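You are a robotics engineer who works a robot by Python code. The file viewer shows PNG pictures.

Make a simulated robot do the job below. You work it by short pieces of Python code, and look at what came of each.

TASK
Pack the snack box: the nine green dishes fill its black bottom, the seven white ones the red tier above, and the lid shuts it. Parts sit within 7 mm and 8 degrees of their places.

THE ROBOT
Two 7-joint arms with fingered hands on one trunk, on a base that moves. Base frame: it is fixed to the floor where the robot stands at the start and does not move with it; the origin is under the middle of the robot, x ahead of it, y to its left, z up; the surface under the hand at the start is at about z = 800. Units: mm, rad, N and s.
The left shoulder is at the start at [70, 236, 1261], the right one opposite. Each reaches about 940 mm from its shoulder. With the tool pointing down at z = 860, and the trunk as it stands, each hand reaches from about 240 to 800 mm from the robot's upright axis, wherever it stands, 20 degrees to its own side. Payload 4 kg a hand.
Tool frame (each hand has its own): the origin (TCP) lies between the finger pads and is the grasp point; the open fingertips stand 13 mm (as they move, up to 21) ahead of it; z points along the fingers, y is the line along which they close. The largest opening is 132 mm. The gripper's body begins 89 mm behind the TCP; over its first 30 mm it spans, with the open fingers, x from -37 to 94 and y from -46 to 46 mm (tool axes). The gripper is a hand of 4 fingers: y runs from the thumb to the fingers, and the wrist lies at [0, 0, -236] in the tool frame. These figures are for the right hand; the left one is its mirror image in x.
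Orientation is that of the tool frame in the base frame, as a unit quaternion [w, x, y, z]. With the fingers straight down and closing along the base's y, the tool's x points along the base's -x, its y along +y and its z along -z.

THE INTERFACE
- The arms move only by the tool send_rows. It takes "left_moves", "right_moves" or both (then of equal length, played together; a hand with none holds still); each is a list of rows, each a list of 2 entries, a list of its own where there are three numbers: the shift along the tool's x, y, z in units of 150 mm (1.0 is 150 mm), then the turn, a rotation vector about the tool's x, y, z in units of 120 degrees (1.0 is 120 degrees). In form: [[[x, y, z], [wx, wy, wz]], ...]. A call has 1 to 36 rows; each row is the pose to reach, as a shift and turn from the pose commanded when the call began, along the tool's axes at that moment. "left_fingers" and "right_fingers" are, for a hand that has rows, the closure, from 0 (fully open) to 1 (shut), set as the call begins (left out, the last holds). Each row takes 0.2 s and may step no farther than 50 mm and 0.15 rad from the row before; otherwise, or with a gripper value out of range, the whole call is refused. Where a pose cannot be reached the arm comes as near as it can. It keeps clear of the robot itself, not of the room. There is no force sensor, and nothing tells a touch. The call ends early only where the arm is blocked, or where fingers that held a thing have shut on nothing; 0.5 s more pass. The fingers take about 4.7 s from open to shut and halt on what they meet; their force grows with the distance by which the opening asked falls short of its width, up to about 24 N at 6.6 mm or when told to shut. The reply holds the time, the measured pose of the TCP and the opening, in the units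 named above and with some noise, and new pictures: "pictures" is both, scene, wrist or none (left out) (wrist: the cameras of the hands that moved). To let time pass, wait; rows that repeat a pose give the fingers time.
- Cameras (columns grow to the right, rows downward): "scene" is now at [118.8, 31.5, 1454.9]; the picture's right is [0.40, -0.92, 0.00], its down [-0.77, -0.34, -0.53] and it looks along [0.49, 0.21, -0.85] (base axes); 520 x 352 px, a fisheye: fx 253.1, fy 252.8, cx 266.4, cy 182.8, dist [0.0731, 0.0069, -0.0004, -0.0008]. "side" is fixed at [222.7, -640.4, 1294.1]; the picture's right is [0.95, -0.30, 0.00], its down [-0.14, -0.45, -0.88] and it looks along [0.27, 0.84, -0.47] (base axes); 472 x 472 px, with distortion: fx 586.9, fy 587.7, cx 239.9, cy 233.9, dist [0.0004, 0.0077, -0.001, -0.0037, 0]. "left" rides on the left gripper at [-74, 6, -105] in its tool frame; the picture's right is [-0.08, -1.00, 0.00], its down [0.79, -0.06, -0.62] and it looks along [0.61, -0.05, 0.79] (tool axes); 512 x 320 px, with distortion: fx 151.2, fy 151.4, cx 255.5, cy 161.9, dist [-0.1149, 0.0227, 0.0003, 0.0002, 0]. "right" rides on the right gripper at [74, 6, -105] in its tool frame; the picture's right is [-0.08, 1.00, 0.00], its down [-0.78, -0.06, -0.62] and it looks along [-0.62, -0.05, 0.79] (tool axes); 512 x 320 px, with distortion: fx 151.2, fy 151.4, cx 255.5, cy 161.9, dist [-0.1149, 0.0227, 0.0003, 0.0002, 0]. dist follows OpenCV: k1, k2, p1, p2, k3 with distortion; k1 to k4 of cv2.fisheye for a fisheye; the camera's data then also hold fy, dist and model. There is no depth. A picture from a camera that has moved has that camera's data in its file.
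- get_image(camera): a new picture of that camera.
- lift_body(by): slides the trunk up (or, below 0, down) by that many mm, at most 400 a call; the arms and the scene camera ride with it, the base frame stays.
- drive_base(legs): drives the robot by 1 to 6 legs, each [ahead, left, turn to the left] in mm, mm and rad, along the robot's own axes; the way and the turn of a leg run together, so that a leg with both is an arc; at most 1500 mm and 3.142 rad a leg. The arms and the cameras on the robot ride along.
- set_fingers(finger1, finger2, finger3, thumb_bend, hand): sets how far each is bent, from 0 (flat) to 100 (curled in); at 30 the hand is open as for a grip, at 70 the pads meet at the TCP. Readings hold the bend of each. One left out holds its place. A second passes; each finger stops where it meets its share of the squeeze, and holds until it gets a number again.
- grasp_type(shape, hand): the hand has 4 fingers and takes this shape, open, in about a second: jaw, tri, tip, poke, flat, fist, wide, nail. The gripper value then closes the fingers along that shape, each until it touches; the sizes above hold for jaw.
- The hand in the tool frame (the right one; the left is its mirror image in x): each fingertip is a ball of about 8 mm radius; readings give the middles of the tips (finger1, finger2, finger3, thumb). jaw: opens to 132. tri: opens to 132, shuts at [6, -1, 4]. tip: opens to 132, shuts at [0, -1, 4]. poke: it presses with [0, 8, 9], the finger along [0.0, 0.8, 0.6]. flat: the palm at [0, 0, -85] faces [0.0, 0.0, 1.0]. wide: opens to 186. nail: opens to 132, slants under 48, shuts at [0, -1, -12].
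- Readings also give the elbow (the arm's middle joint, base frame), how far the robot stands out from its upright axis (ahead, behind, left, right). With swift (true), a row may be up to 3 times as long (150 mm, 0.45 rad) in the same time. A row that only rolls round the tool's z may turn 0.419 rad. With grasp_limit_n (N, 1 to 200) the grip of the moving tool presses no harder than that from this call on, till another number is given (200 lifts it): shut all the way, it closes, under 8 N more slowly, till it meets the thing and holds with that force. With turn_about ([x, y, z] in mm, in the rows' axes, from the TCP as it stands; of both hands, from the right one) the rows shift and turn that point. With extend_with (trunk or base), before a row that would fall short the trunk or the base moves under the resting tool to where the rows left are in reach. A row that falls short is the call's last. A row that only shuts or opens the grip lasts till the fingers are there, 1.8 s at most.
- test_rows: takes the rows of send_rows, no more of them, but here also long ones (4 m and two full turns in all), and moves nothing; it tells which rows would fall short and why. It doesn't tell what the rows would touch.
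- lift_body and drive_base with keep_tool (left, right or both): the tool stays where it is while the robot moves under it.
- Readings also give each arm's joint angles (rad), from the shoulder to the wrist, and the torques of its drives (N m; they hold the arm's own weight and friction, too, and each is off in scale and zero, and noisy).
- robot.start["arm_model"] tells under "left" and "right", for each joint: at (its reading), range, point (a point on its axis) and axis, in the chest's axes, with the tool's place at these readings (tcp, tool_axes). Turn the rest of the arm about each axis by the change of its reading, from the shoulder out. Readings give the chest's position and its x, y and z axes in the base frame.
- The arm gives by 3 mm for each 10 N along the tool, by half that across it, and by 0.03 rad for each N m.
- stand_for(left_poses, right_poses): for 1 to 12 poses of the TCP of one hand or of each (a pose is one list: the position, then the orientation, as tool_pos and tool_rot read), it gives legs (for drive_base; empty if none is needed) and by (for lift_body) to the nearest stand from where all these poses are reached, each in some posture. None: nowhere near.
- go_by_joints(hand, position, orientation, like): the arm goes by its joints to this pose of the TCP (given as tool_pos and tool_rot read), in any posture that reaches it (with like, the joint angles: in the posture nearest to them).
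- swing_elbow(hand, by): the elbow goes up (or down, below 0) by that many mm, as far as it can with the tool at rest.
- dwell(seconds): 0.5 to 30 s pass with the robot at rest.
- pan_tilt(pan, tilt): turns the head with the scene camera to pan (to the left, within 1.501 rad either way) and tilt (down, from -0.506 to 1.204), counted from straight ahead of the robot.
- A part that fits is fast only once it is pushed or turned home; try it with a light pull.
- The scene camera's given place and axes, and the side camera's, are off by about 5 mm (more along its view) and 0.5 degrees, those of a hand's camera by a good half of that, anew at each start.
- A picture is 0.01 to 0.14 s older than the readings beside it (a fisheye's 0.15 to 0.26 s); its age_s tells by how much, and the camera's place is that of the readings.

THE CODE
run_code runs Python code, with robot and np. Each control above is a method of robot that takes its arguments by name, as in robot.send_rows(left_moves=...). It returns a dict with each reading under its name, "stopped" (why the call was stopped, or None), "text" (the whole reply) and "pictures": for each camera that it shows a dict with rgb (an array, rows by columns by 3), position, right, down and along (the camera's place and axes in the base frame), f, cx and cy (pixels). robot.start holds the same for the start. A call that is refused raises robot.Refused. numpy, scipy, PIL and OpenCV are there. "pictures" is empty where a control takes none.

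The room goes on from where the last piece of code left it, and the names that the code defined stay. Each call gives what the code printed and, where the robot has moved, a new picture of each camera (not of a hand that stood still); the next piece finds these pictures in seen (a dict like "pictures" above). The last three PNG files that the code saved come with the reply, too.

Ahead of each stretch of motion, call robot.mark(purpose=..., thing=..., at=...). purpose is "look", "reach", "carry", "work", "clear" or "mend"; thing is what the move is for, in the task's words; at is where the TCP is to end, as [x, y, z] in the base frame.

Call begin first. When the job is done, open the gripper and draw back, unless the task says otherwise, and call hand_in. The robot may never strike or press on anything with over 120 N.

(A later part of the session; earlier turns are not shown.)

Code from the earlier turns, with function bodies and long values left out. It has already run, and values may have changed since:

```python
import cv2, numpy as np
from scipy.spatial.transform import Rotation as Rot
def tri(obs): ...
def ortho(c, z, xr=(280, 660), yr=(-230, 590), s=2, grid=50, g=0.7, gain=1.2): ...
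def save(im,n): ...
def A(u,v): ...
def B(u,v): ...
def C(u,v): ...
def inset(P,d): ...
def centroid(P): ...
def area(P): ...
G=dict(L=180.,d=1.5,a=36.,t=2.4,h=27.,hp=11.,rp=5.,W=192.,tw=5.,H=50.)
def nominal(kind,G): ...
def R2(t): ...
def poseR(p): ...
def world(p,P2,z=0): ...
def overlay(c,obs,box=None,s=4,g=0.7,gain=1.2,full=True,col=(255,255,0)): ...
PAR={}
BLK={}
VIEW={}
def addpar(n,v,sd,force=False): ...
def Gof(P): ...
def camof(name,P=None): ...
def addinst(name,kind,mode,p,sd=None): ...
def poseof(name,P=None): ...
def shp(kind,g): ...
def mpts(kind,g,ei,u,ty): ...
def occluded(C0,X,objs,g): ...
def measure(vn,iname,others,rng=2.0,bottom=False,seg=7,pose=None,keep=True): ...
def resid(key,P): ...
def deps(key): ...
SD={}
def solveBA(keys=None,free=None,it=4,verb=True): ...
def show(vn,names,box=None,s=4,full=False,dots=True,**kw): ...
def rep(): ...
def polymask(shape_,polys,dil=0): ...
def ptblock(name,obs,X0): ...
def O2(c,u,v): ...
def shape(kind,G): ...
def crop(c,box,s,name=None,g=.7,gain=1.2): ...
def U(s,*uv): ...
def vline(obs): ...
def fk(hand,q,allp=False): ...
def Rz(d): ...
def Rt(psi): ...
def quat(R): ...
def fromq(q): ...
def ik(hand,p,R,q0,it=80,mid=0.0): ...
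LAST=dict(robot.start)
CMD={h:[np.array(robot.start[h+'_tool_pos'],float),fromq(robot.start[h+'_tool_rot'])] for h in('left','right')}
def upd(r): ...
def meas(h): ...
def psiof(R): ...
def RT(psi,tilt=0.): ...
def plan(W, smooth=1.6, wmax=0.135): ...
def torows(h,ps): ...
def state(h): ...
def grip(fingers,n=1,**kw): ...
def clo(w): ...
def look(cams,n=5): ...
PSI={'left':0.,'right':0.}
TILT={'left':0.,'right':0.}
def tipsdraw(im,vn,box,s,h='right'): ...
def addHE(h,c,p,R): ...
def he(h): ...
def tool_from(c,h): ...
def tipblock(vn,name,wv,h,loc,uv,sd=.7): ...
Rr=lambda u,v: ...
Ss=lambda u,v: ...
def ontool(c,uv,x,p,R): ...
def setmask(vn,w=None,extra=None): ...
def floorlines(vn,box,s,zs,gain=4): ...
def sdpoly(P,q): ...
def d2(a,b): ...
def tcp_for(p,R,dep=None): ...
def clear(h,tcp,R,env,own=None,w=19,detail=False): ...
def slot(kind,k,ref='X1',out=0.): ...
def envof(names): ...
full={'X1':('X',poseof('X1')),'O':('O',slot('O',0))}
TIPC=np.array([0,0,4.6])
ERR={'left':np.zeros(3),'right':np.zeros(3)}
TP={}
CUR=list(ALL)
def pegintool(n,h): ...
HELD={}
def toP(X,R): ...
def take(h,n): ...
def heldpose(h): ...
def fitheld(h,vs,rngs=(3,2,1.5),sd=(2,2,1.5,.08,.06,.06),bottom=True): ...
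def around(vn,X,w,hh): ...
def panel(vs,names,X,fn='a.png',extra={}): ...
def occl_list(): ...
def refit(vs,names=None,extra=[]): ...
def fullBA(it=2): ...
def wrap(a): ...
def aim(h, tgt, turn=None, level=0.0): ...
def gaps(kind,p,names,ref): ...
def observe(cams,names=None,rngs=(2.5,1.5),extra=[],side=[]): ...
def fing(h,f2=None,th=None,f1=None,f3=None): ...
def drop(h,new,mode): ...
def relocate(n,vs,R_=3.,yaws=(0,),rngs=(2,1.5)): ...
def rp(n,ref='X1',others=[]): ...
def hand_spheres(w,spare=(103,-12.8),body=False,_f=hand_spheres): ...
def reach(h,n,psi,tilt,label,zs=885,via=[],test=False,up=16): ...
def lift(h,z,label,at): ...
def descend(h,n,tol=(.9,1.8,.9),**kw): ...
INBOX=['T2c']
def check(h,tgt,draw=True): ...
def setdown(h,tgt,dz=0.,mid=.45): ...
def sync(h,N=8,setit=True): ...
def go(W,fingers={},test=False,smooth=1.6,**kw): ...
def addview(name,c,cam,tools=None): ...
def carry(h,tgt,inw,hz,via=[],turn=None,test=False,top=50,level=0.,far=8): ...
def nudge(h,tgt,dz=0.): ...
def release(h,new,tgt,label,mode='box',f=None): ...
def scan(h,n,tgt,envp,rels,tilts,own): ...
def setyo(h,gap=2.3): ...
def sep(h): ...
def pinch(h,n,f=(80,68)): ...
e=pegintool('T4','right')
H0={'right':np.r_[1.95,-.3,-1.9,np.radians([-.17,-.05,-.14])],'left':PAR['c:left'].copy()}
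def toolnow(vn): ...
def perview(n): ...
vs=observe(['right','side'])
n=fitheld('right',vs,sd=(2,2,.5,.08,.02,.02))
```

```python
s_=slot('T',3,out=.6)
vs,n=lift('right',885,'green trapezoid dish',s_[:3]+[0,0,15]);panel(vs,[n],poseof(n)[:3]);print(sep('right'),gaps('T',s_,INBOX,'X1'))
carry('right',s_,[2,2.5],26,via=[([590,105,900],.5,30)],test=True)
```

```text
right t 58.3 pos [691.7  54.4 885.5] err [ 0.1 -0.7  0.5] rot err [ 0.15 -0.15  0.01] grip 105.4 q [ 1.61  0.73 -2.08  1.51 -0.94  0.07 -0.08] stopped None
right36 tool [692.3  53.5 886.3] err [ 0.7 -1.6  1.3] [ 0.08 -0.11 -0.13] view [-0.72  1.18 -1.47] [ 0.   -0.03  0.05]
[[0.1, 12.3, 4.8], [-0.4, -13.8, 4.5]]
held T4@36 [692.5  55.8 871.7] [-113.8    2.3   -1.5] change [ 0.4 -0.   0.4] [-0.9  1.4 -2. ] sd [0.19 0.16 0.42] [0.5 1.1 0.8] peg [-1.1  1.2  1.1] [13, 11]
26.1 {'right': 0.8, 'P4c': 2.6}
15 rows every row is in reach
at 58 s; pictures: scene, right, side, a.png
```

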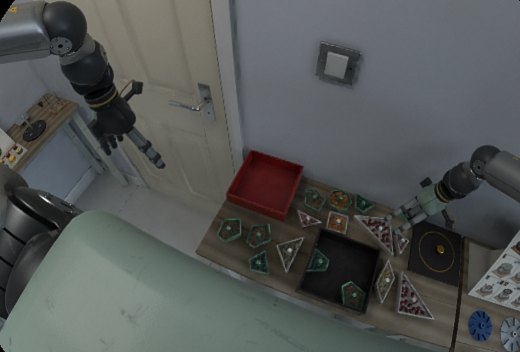

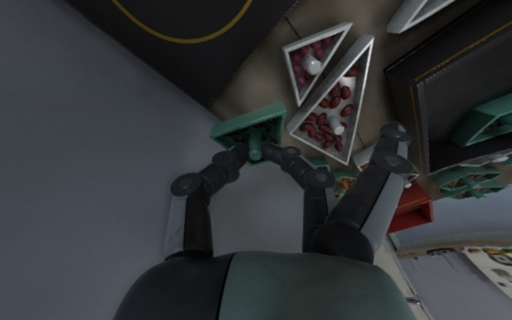

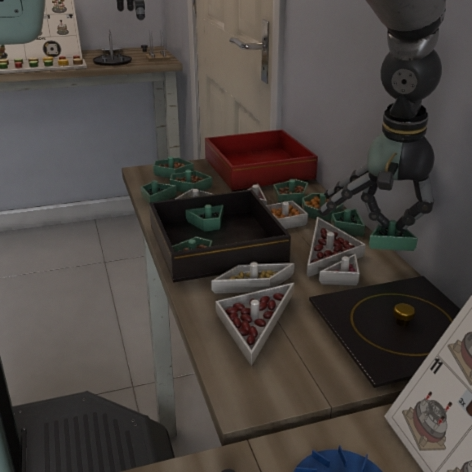

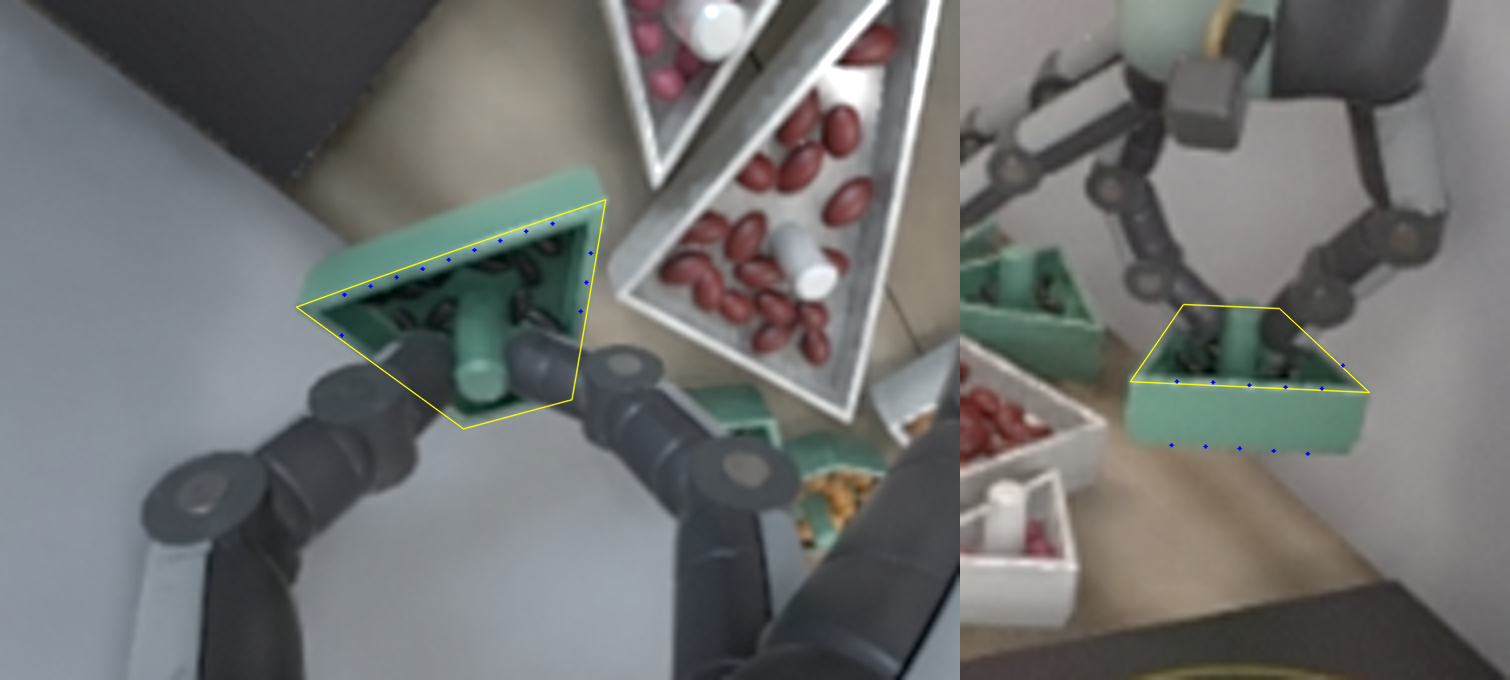

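```python
vs,n=carry('right',s_,[3,3],22,via=[([590,105,900],.5,30)])
```

```text
right t 61.2 pos [459.2 149.5 866.6] err [ 1.5 -1.4 -0. ] rot err [ 0.19 -0.01 -0.33] grip 105.4 q [ 1.57  0.8  -2.18  2.24 -0.92 -0.37  0.01] stopped None
right37 tool [459.2 149.2 867.1] err [ 1.5 -1.8  0.5] [ 0.1   0.01 -0.34] view [-0.21  0.79 -0.26] [-0.04 -0.06  0.15]
held T4@37 [459.  151.6 852.8] [-90.9   4.7  -0.9] change [0.6 0.3 0.3] [-0.8  2.1 -0.6] sd [0.18 0.19 0.65] [0.6 1.7 0.9] peg [-1.1  0.8  0.8] [13, 7]
 off [ 4.9  0.7 22.8] -1.0 {'right': 1.9, 'P4c': 6.0} [[0.1, 12.3, 4.8], [-0.4, -13.8, 4.5]] [0.0, 68.0, 0.0, 68.0]
at 61 s; pictures: scene, right, side, a.png
```

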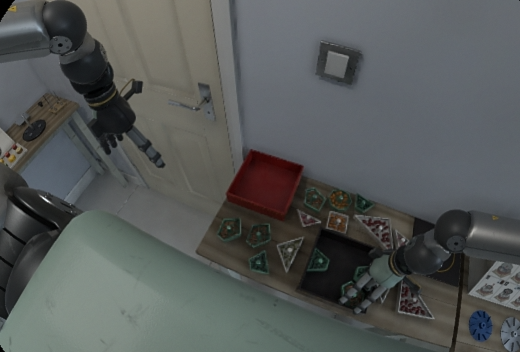

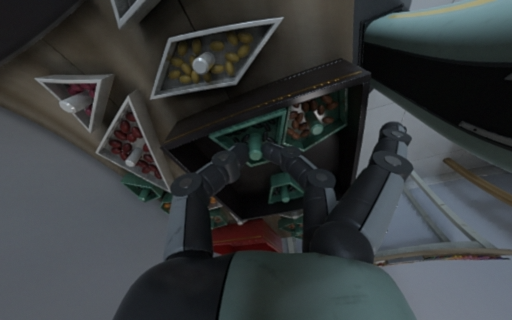

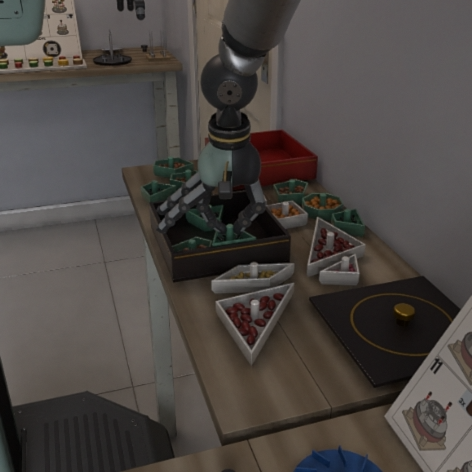

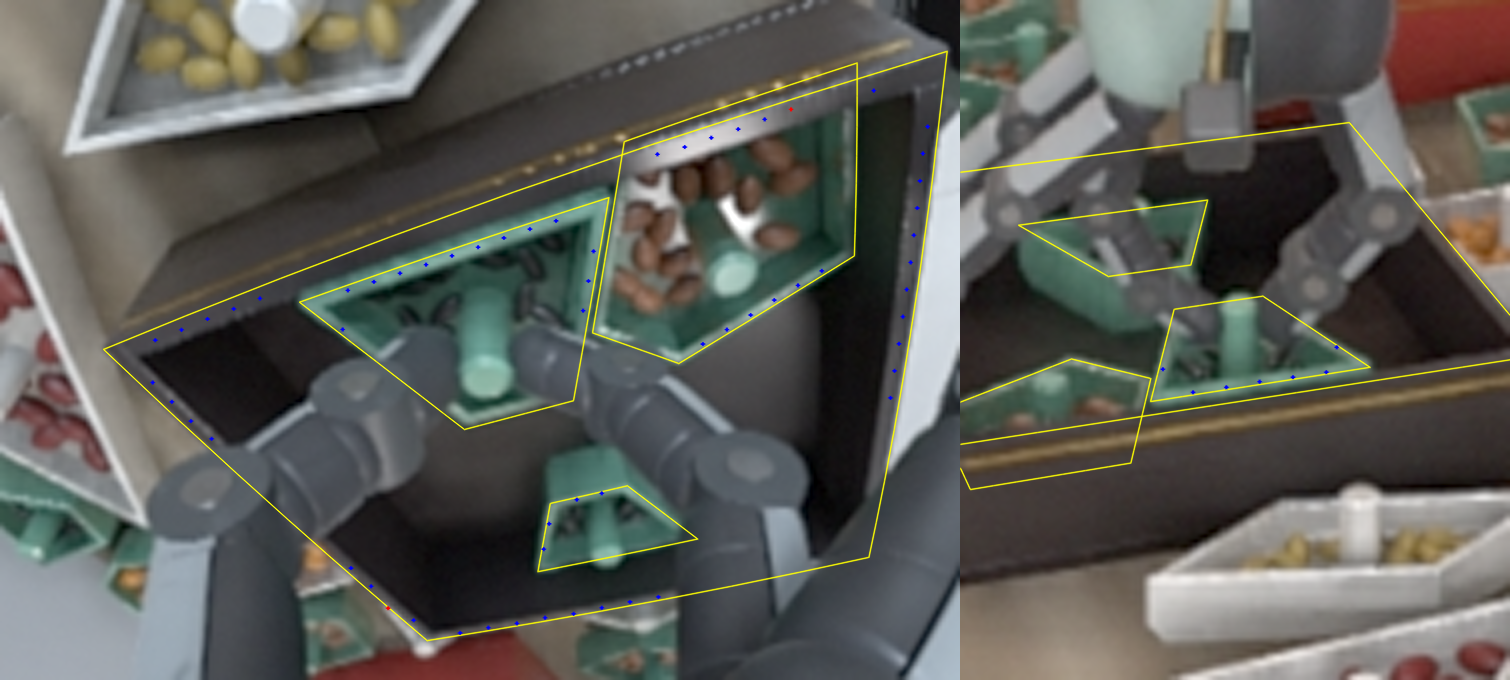

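```python
AIMH=[.2]
def aim(h,tgt,turn=None,level=0.):
    o=heldpose(h);d=wrap(np.degrees(tgt[3]-o[3]))
    if turn is not None: d=turn+wrap(d-turn)
    p,R=TP[h];dt=-level*np.degrees(np.r_[o[4:],0]@R[:,1])
    Rn=Rz(d)@R@Rot.from_euler('y',dt,degrees=True).as_matrix();H=HELD[h];m=np.array([0,0,-G['h']*AIMH[0]])
    return tgt[:3]+m-Rn@(H['t']+H['R']@m),PSI[h]+d,TILT[h]+dt
vs,n=setdown('right',s_)
```

```text
right t 62.7 pos [455.7 148.8 843.4] err [ 2.9 -1.  -0.4] rot err [0.12 0.16 0.01] grip 105.3 q [ 1.51  0.78 -2.2   2.2  -0.87 -0.4  -0.05] stopped None
right38 tool [454.5 148.9 843.9] err [ 1.6 -0.9  0.1] [ 0.04  0.12 -0.11] view [-0.03  0.62 -0.29] [-0.14  0.    0.11]
held T4@38 [453.9 151.5 829.6] [-90.4   4.6  -0.6] change [-0.3  0.1  0. ] [-0.7 -0.   0.1] sd [0.99 1.88 1.48] [2.3 3.4 3.4] peg [-1.1  1.   0.8] [2, 0]
 off [-0.2  0.5 -0.4] -0.5 {'right': 2.1, 'P4c': 1.6} [[0.1, 12.3, 4.8], [-0.4, -13.8, 4.5]] [0.0, 68.0, 0.0, 68.0]
at 63 s; pictures: scene, right, side, a.png
```

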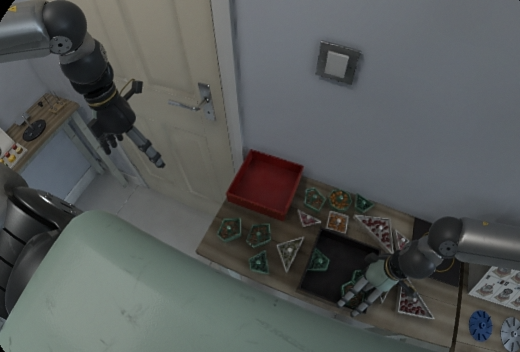

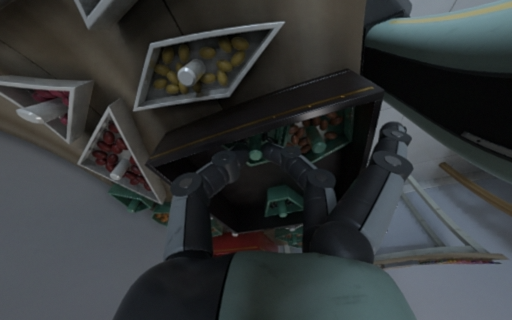

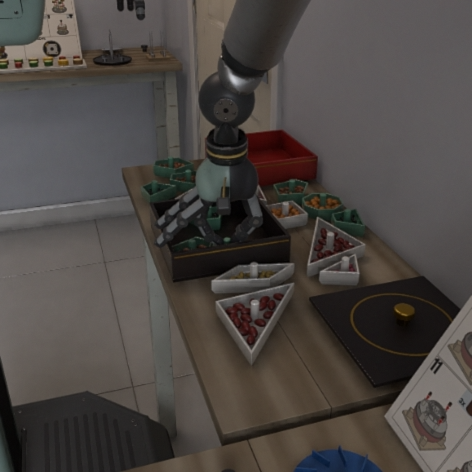

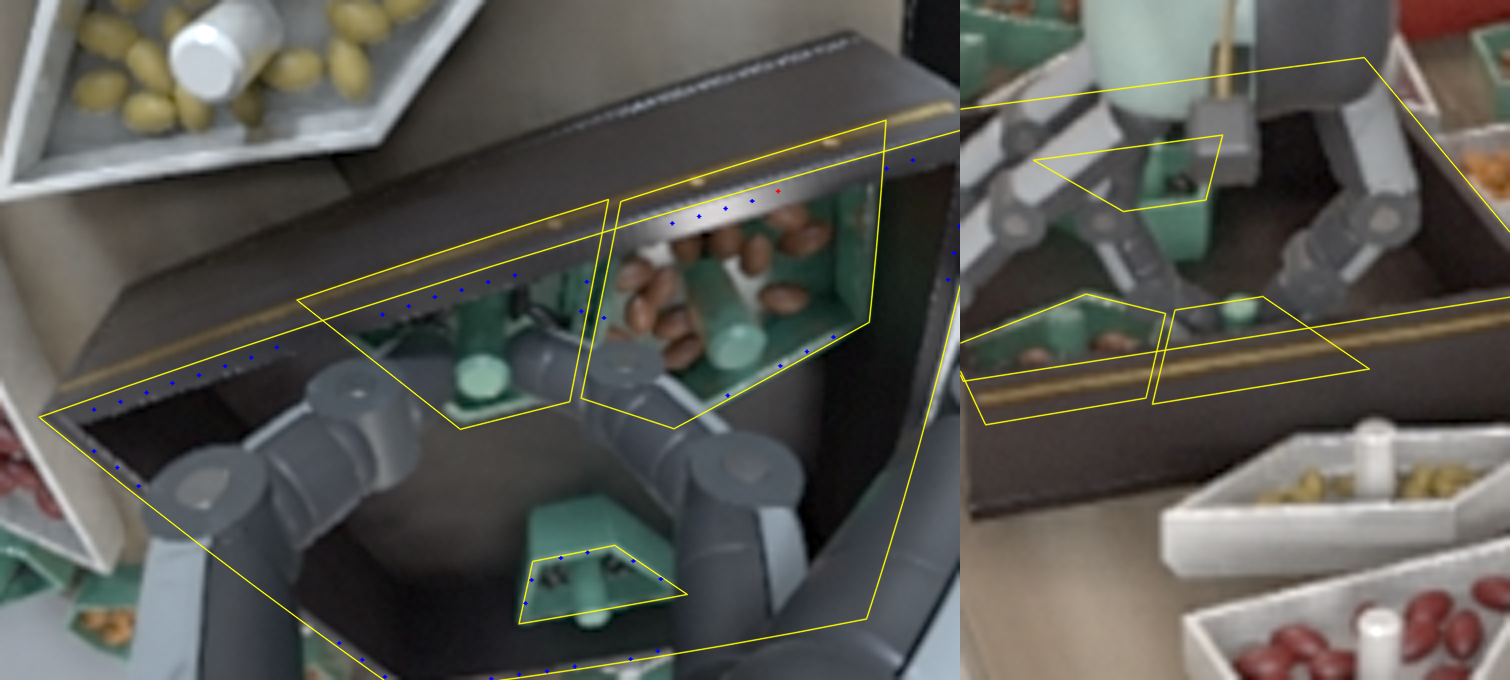

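```python
vs=release('right','T4c',s_,'green trapezoid dish',f=(64,66.6))
scan('right','T3',slot('T',0),full,range(-25,31,5),(-12,-6,-3,0),'T0')
```

```text
fingers [0.0, 64.0, 0.0, 66.0] [[23.5, 103.0, -13.0], [-0.2, 18.1, 5.4], [-23.0, 106.9, -15.3], [-0.2, -16.7, 4.0]] pos [455.5, 148.9, 843.7] None
right39 tool [454.2 149.  844.2] err [ 1.4 -0.9  0.4] [ 0.05  0.12 -0.08] view [-0.03  0.59 -0.23] [-0.14 -0.    0.11]
score 2.0
PLACED T4c off [0.1 0.4 0. ] -0.2 {'right': 1.1, 'P4c': 2.3} peg [-2.2  0.6  0.8]
-25 psi  -40 -13.1 wall  3| -0.5 X1 2  -13.7 wall  3|  0.8 X1 2  -13.9 wall  3|  1.4 X1 2  -14.2 wall  3|  2.1 X1 2
-20 psi  -35 -11.1 wall  3|  0.4 X1 2  -11.7 wall  3|  1.9 X1 2  -12.0 wall  3|  2.4 X1 2  -12.3 wall  3|  3.1 X1 2
-15 psi  -30  -8.9 wall  3|  0.7 X1 2   -9.6 wall  3|  2.2 X1 2   -9.9 wall  3|  3.0 X1 2  -10.1 wall  3|  3.6 P3 1
-10 psi  -25  -6.6 wall  3|  0.4 X1 2   -7.2 wall  3|  2.1 X1 2   -7.5 wall  3|  2.9 X1 2   -7.8 wall  3|  3.6 X1 2
-5 psi  -20  -4.1 wall  3| -0.5 X1 2   -4.7 wall  3|  1.4 X1 2   -5.1 wall  3|  1.9 X1 3   -5.4 wall  3|  0.8 X1 3
0 psi  -15  -1.4 wall  3| -1.8 X1 2   -2.1 wall  3|  0.0 X1 2   -2.4 wall  3|  1.0 X1 2   -2.7 wall  3|  1.9 X1 2
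5 psi  -10   1.3 wall  3| -3.7 X1 2    0.6 wall  3| -1.5 X1 2    0.3 wall  3| -0.4 X1 2   -0.0 wall  3|  0.8 X1 2
10 psi   -5   4.2 wall  3| -5.1 X1 2    3.5 wall  3| -2.4 X1 2    3.1 wall  3| -1.2 X1 2    2.3 wall  4|  0.1 X1 2
15 psi   -0   7.1 wall  3| -5.1 X1 2    6.4 wall  3| -2.4 X1 2    4.6 wall  4| -1.2 X1 2    2.3 wall  4|  0.1 X1 2
20 psi    5  10.1 wall  3| -3.5 X1 2    6.4 wall  4| -1.7 X1 2    4.4 wall  4| -0.7 X1 2    2.2 wall  4|  0.4 X1 2
25 psi   10  10.1 wall  4|  1.4 X1 2    6.1 wall  4|  2.0 X1 2    4.1 wall  4|  2.5 X1 2    2.1 wall  4|  2.1 X1 3
30 psi   15   9.7 wall  4|  4.6 X1 3    5.8 wall  4|  2.7 X1 3    3.9 wall  4|  1.8 X1 3    1.9 wall  4|  0.9 X1 3
at 64 s; pictures: scene, right, side, a.png
```

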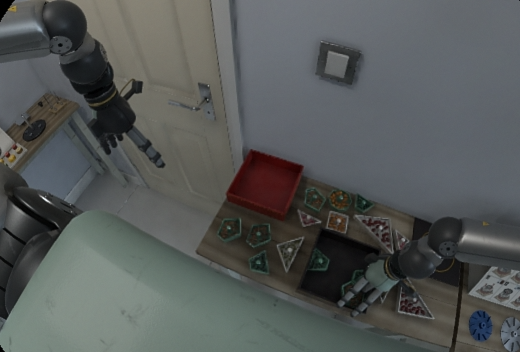

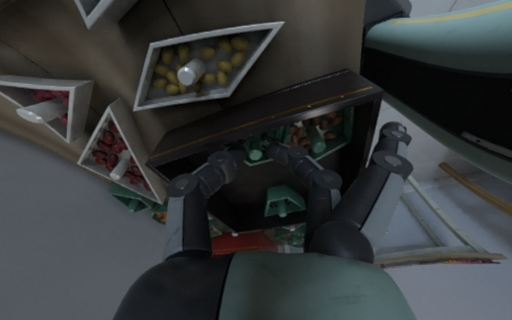

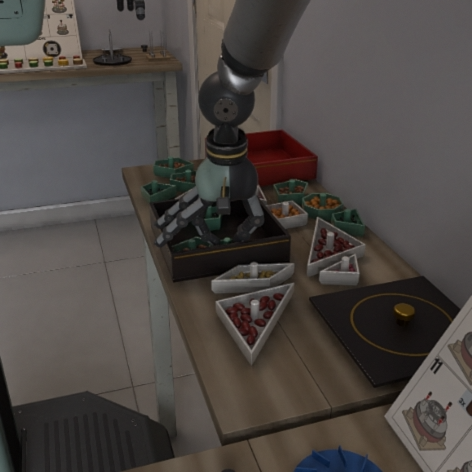

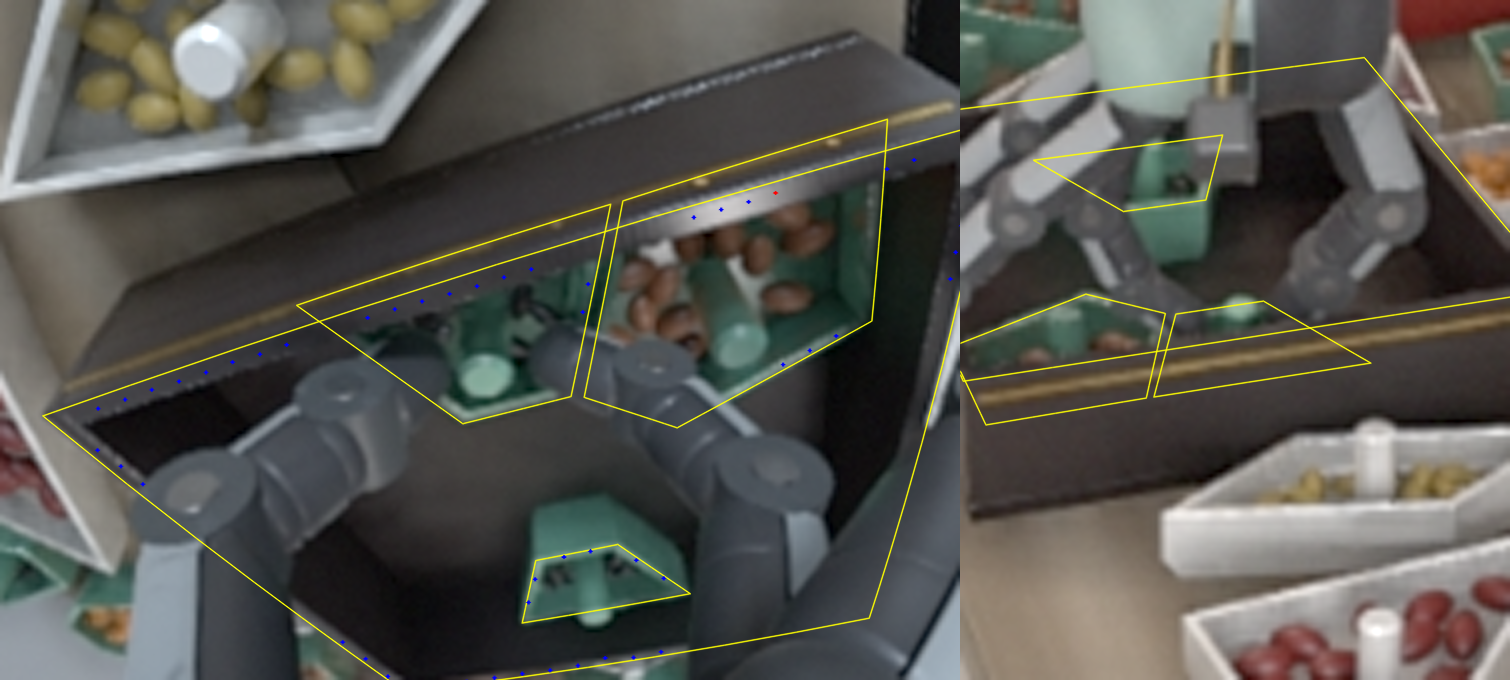

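```python
def pinch(h,n,f=(80,None)):
    fing(h,*f)
    if sep(h)>26.9: upd(robot.dwell(seconds=.5));print(' waited',LAST[h+'_fingertips'][1::2],LAST[h+'_bend'])
    vs=observe([h,'side'],names=[k for k in CUR if k!=n]);take(h,n);HELD[h]['t'][1]=LAST[h+'_fingertips'][3][1]+15;HELD[h]['n']=n[:2] if n[1:2].isdigit() else n[:1]
    print(' sep',round(sep(h),1));n=fitheld(h,vs,sd=(2,2,.5,.08,.02,.02));panel(vs,[n],poseof(n)[:3]);return vs,n
def setyo(h,gap=2.2): TIPC[1]=float(np.clip(LAST[h+'_fingertips'][3][1]+15.1+gap,-3,3))
setyo('right');pp=np.degrees(poseof('T3')[3])+28
v0=reach('right','T3',pp,-8,'green trapezoid dish');rp('T4c','X1',INBOX);e=pegintool('T3','right');print(poseof('T3'),e)
if np.abs(e-[2.8,TIPC[1],21.3]).max()<4: vs=descend('right','T3',tol=(1.2,1.8,1.0))
panel([v0[0],vs[0]],['T3'],poseof('T3')[:3])
```

```text
right t 66.9 pos [692.7 202.4 858. ] err [-1.   0.5  0.2] rot err [0.12 0.16 0.03] grip 108.5 q [ 1.49  0.39 -1.97  1.44 -1.03 -0.12  0.82] stopped None
right40 tool [692.1 201.3 858.1] err [-1.6 -0.5  0.3] [-0.06  0.05 -0.08] view [ 0.02 -1.19 -0.  ] [-0.07 -0.12  0.07]
T4c [453.8 150.3 830. ] [-89.7   0.    0. ] {'right': 0.1, 'P4c': 2.4}
[694.14041077 202.56668001 822.73598959  -0.26461774   0.           0.        ] [ 0.7  0.8 21.7]
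right t 68.2 pos [695.1 203.7 837.2] err [-0.2  1.3 -0.3] rot err [0.   0.15 0.14] grip 108.5 q [ 1.45  0.37 -1.99  1.39 -1.   -0.13  0.8 ] stopped None
right41 tool [694.5 202.7 836.7] err [-0.8  0.3 -0.8] [-0.03 -0.07 -0.03] view [ 0.56 -0.45 -0.09] [-0.07 -0.08  0.07]
 peg [ 0.5 -0.1  0.2] [[-0.2, 16.7, 5.2], [0.3, -17.5, 3.1]]
right t 69.1 pos [693.9 201.  837.1] err [-0.4 -0.5 -1.5] rot err [-0.01  0.15  0.25] grip 108.5 q [ 1.45  0.38 -1.98  1.4  -1.   -0.13  0.8 ] stopped None
right42 tool [693.5 200.9 838.4] err [-0.8 -0.6 -0.2] [-0.02 -0.06 -0.02] view [ 0.26  0.77 -0.38] [-0.09 -0.16  0.1 ]
 peg [-0.6  1.5  2.1] [[-0.6, 17.5, 6.1], [0.3, -17.5, 3.1]]
at 69 s; pictures: scene, right, side, a.png
```

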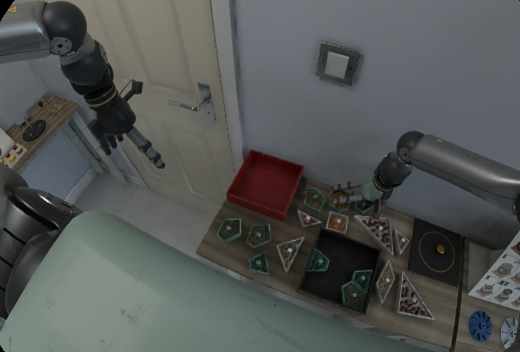

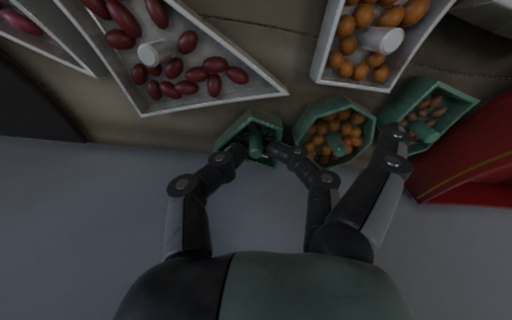

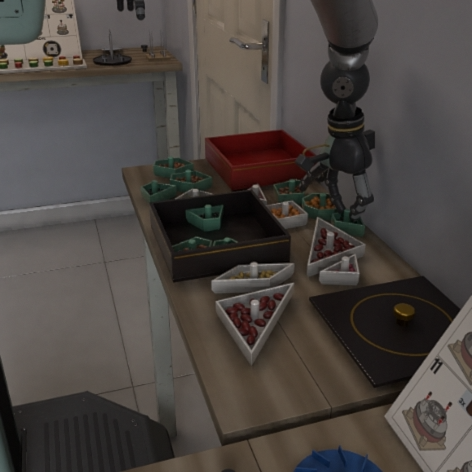

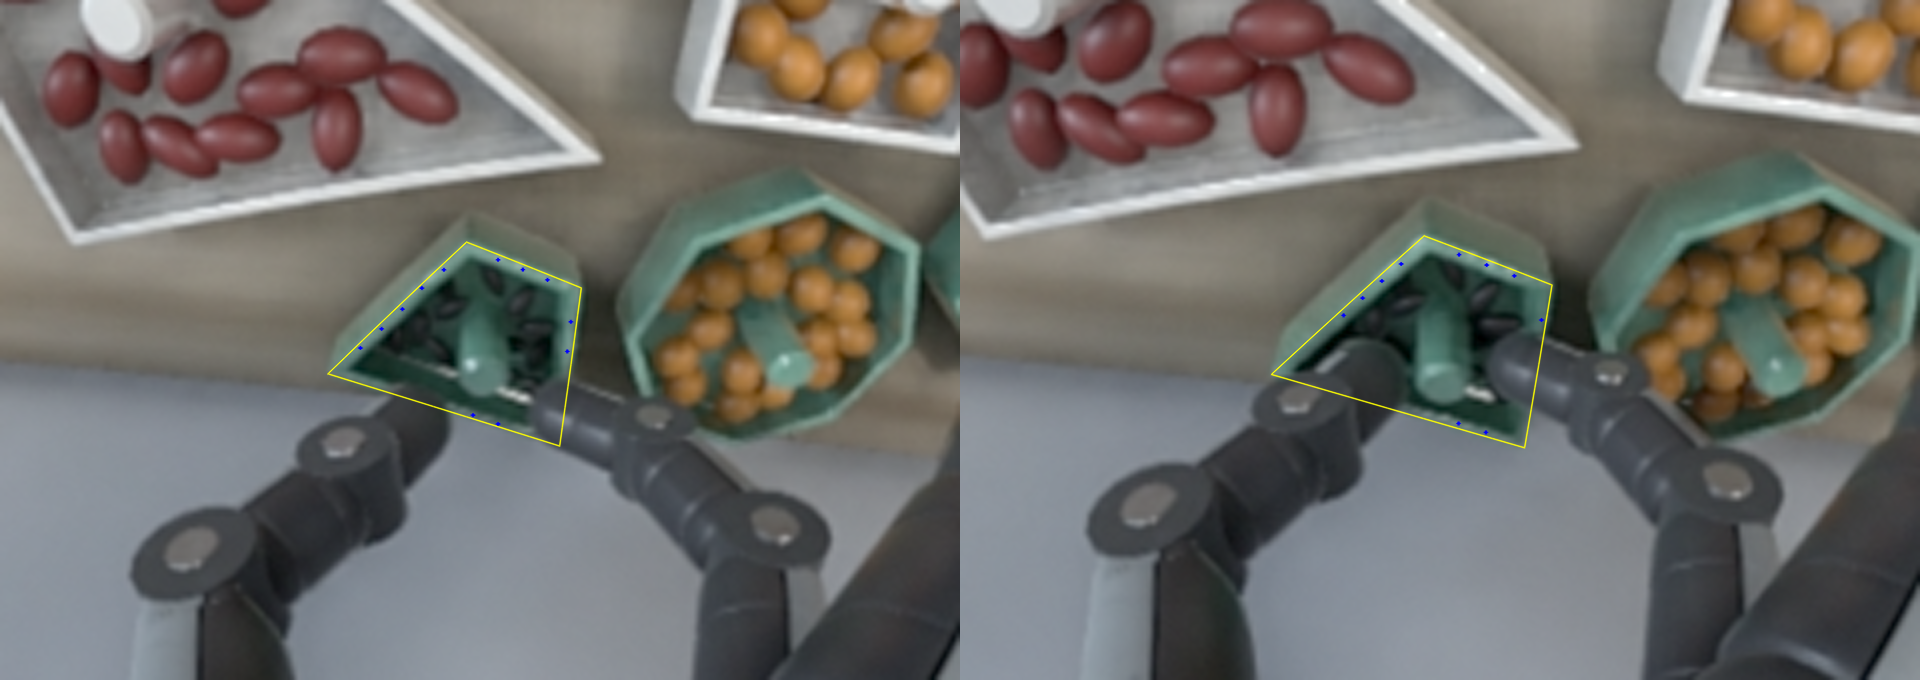

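```python
DEP=3.5
def descend(h,n,**kw):
    for i in range(3):
        p,R=TP[h];g=tcp_for(poseof(n),R);e=(g-p)@R
        if i and abs(e[0])<1.4 and abs(e[1])<2.2 and -1.9<e[2]<1.0: break
        if i==2: print('still off',e);break
        t=CMD[h][0]+(g-p)*(1 if i==0 else .75)
        go({h:[(t+[0,0,10],PSI[h],TILT[h],10),(t,PSI[h],TILT[h],5)] if i==0 else [(t,PSI[h],TILT[h],3)]},smooth=1,**kw)
        vs=observe([h]);print(' peg',pegintool(n,h),LAST[h+'_fingertips'][1::2])
    return vs
vs,n=pinch('right','T3');s_=slot('T',0,out=.6)
if sep('right')<27.2:
    vs,n=lift('right',885,'green trapezoid dish',s_[:3]+[0,0,15]);panel(vs,[n],poseof(n)[:3]);print(sep('right'),gaps('T',s_,INBOX,'X1'))
```

```text
fingers [0.0, 70.0, 0.0, 67.0] [[23.5, 103.0, -13.0], [-0.3, 9.2, 3.0], [-23.0, 106.9, -15.3], [0.0, -16.5, 4.2]] pos [693.9, 200.9, 837.1] None
right43 tool [693.6 200.7 838.3] err [-0.7 -0.8 -0.2] [-0.06 -0.05 -0.03] view [ 0.22  0.82 -0.29] [-0.07 -0.16  0.11]
 sep 25.7
held T3@43 [694.3 198.9 822.4] [-12.7   0.3  -0.3] change [-0.4 -0.5 -0.3] [ 2.3  0.3 -0.3] sd [0.22 0.12 0.29] [0.5 0.7 0.4] peg [ 0.1 -2.   2.3] [11, 5]
right t 71.7 pos [694.3 201.3 885.6] err [-0.  -0.2  0.6] rot err [0.   0.15 0.14] grip 107.9 q [ 1.52  0.41 -1.94  1.48 -1.09 -0.11  0.84] stopped None
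right44 tool [693.8 201.4 885.3] err [-0.6 -0.1  0.3] [ 0.01 -0.05 -0.02] view [ 1.16 -0.83 -0.39] [-0.13 -0.08 -0.09]
[[-0.3, 9.2, 3.0], [0.0, -15.8, 5.9]]
held T3@44 [694.6 200.8 868.5] [-11.8   3.4   1.3] change [ 0.1  1.3 -0.9] [0.9 3.  1.5] sd [0.28 0.14 0.37] [0.7 0.9 0.4] peg [-0.3 -1.6  3.2] [10, 9]
25.0 {'far': 0.8}
at 72 s; pictures: scene, right, side, a.png
```

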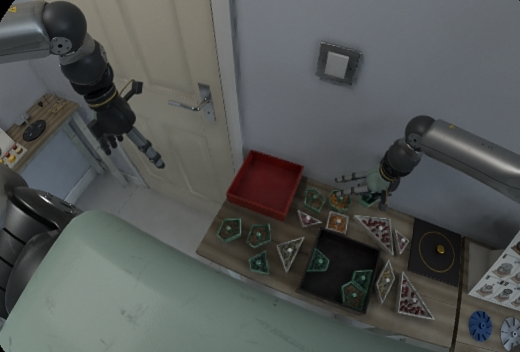

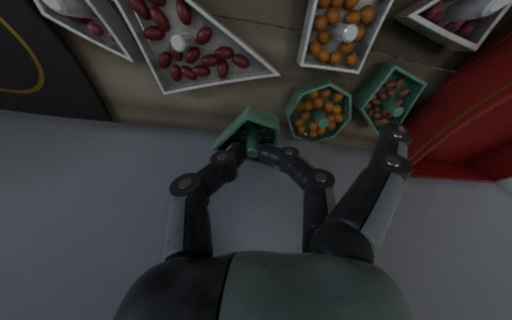

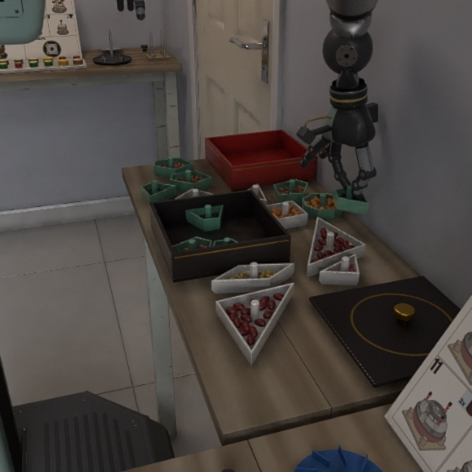

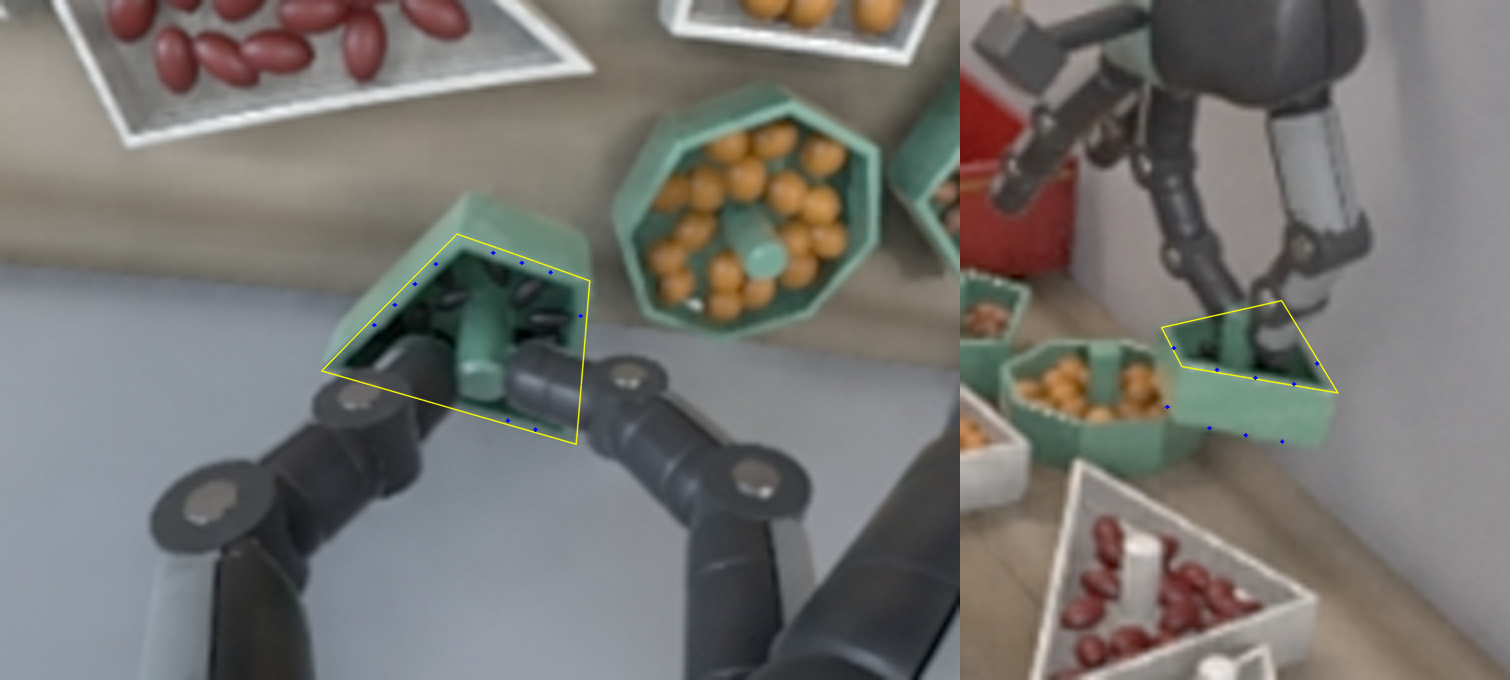

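```python
t0=HELD['right']['t'].copy();vs,n=check('right',s_)
if np.abs(HELD['right']['t']-t0).max()<.5:
    AIMH[0]=.4
    vs,n=carry('right',s_,[-3.5,0],10,via=[([600,208,897],.5,22)])
```

```text
right45 tool [693.8 201.4 885.3] err [-0.5 -0.1  0.3] [ 0.01 -0.04 -0.02] view [ 1.16 -0.82 -0.38] [-0.13 -0.08 -0.09]
held T3@45 [694.6 200.8 868.5] [-11.7   3.5   1.3] change [-0.  0.  0.] [0.  0.1 0. ] sd [0.28 0.14 0.37] [0.7 0.9 0.4] peg [-0.3 -1.6  3.2] [10, 9]
 off [175.7 -15.   38.4] -11.8 {'far': -181.4} [[-0.3, 9.2, 3.0], [0.0, -15.8, 5.9]] [0.0, 70.0, 0.0, 67.0]
right t 74.8 pos [515.  216.7 856.3] err [ 0.2  1.  -0.5] rot err [-0.22 -0.03  0.04] grip 107.9 q [ 1.47  0.52 -2.03  2.05 -1.08 -0.43  1.02] stopped None
right46 tool [514.5 214.7 857.2] err [-0.3 -1.   0.4] [-0.14  0.03 -0.01] view [ 0.16  0.01 -0.42] [ 0.04 -0.04  0.07]
held T3@46 [514.7 214.2 841.1] [-0.   3.8  2.7] change [-0.7 -0.1  0.7] [-0.2  0.8  0.7] sd [0.27 0.13 0.36] [0.6 0.9 0.5] peg [ 0.2 -1.6  2.4] [10, 7]
 off [-4.2 -1.7 11.1] -0.1 {'far': 5.4} [[-0.3, 9.2, 3.0], [0.0, -15.8, 5.9]] [0.0, 70.0, 0.0, 67.0]
at 75 s; pictures: scene, right, side, a.png
```

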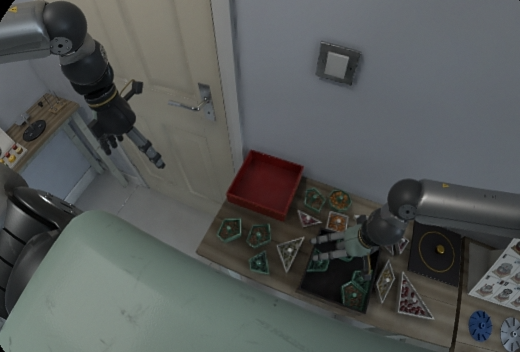

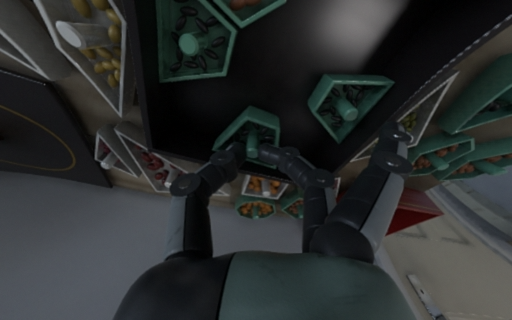

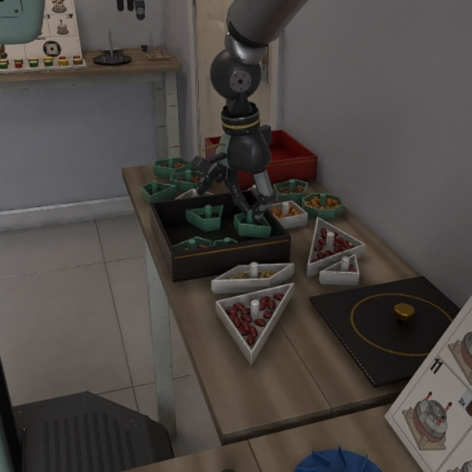

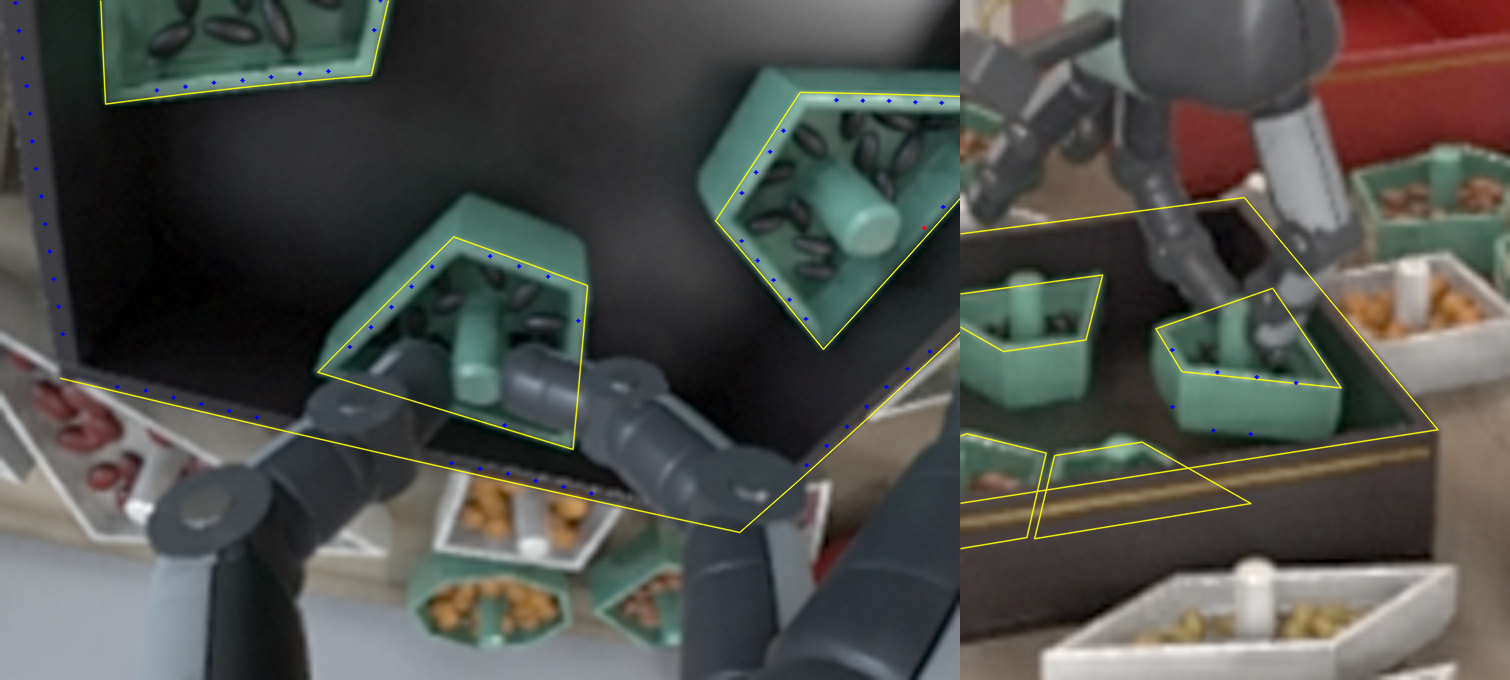

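```python
s_=slot('T',0,out=.5);s_[1]-=.3
def good(n,tgt,tol=1.5):
    o=poseof(n);return np.linalg.norm((o-tgt)[:2])<tol and abs(wrap(np.degrees(o[3]-tgt[3])))<1.6 and o[2]-tgt[2]<1.7
vs,n=setdown('right',s_)
if good(n,s_): vs=release('right','T3c',s_,'green trapezoid dish',f=(64,66))
```

```text
right t 76.1 pos [520.4 216.4 847.8] err [ 1.1 -0.1  2.1] rot err [-0.08 -0.11 -0.1 ] grip 107.8 q [ 1.45  0.51 -2.03  2.02 -1.06 -0.44  0.99] stopped None
right47 tool [519.  215.2 846.8] err [-0.3 -1.2  1.2] [-0.12 -0.03 -0.18] view [-0.21 -1.05  0.38] [ 0.02 -0.02  0.04]
held T3@47 [519.5 214.4 830.8] [-0.4  2.1  1. ] change [ 0.3 -0.3  0. ] [-0.3 -1.7 -1.6] sd [0.29 0.13 0.51] [0.7 1.2 1.2] peg [ 0.2 -1.5  2.4] [8, 5]
 off [ 0.7 -1.1  0.8] -0.5 {'far': 0.1} [[0.1, 9.9, 3.5], [0.0, -15.8, 5.9]] [0.0, 70.0, 0.0, 67.0]
fingers [0.0, 65.0, 0.0, 66.0] [[23.5, 103.0, -13.0], [0.5, 18.6, 3.9], [-23.0, 106.9, -15.3], [0.6, -17.3, 4.4]] pos [520.3, 216.3, 847.9] None
right48 tool [518.9 215.2 847. ] err [-0.4 -1.3  1.3] [-0.11 -0.01 -0.17] view [-0.17 -1.09  0.43] [ 0.02 -0.01  0.04]
score 12.4
PLACED T3c off [-0.5 -2.   0. ] 0.4 {'far': 1.2} peg [ 1.7 -1.3  3. ]
at 77 s; pictures: scene, right, side, a.png
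```

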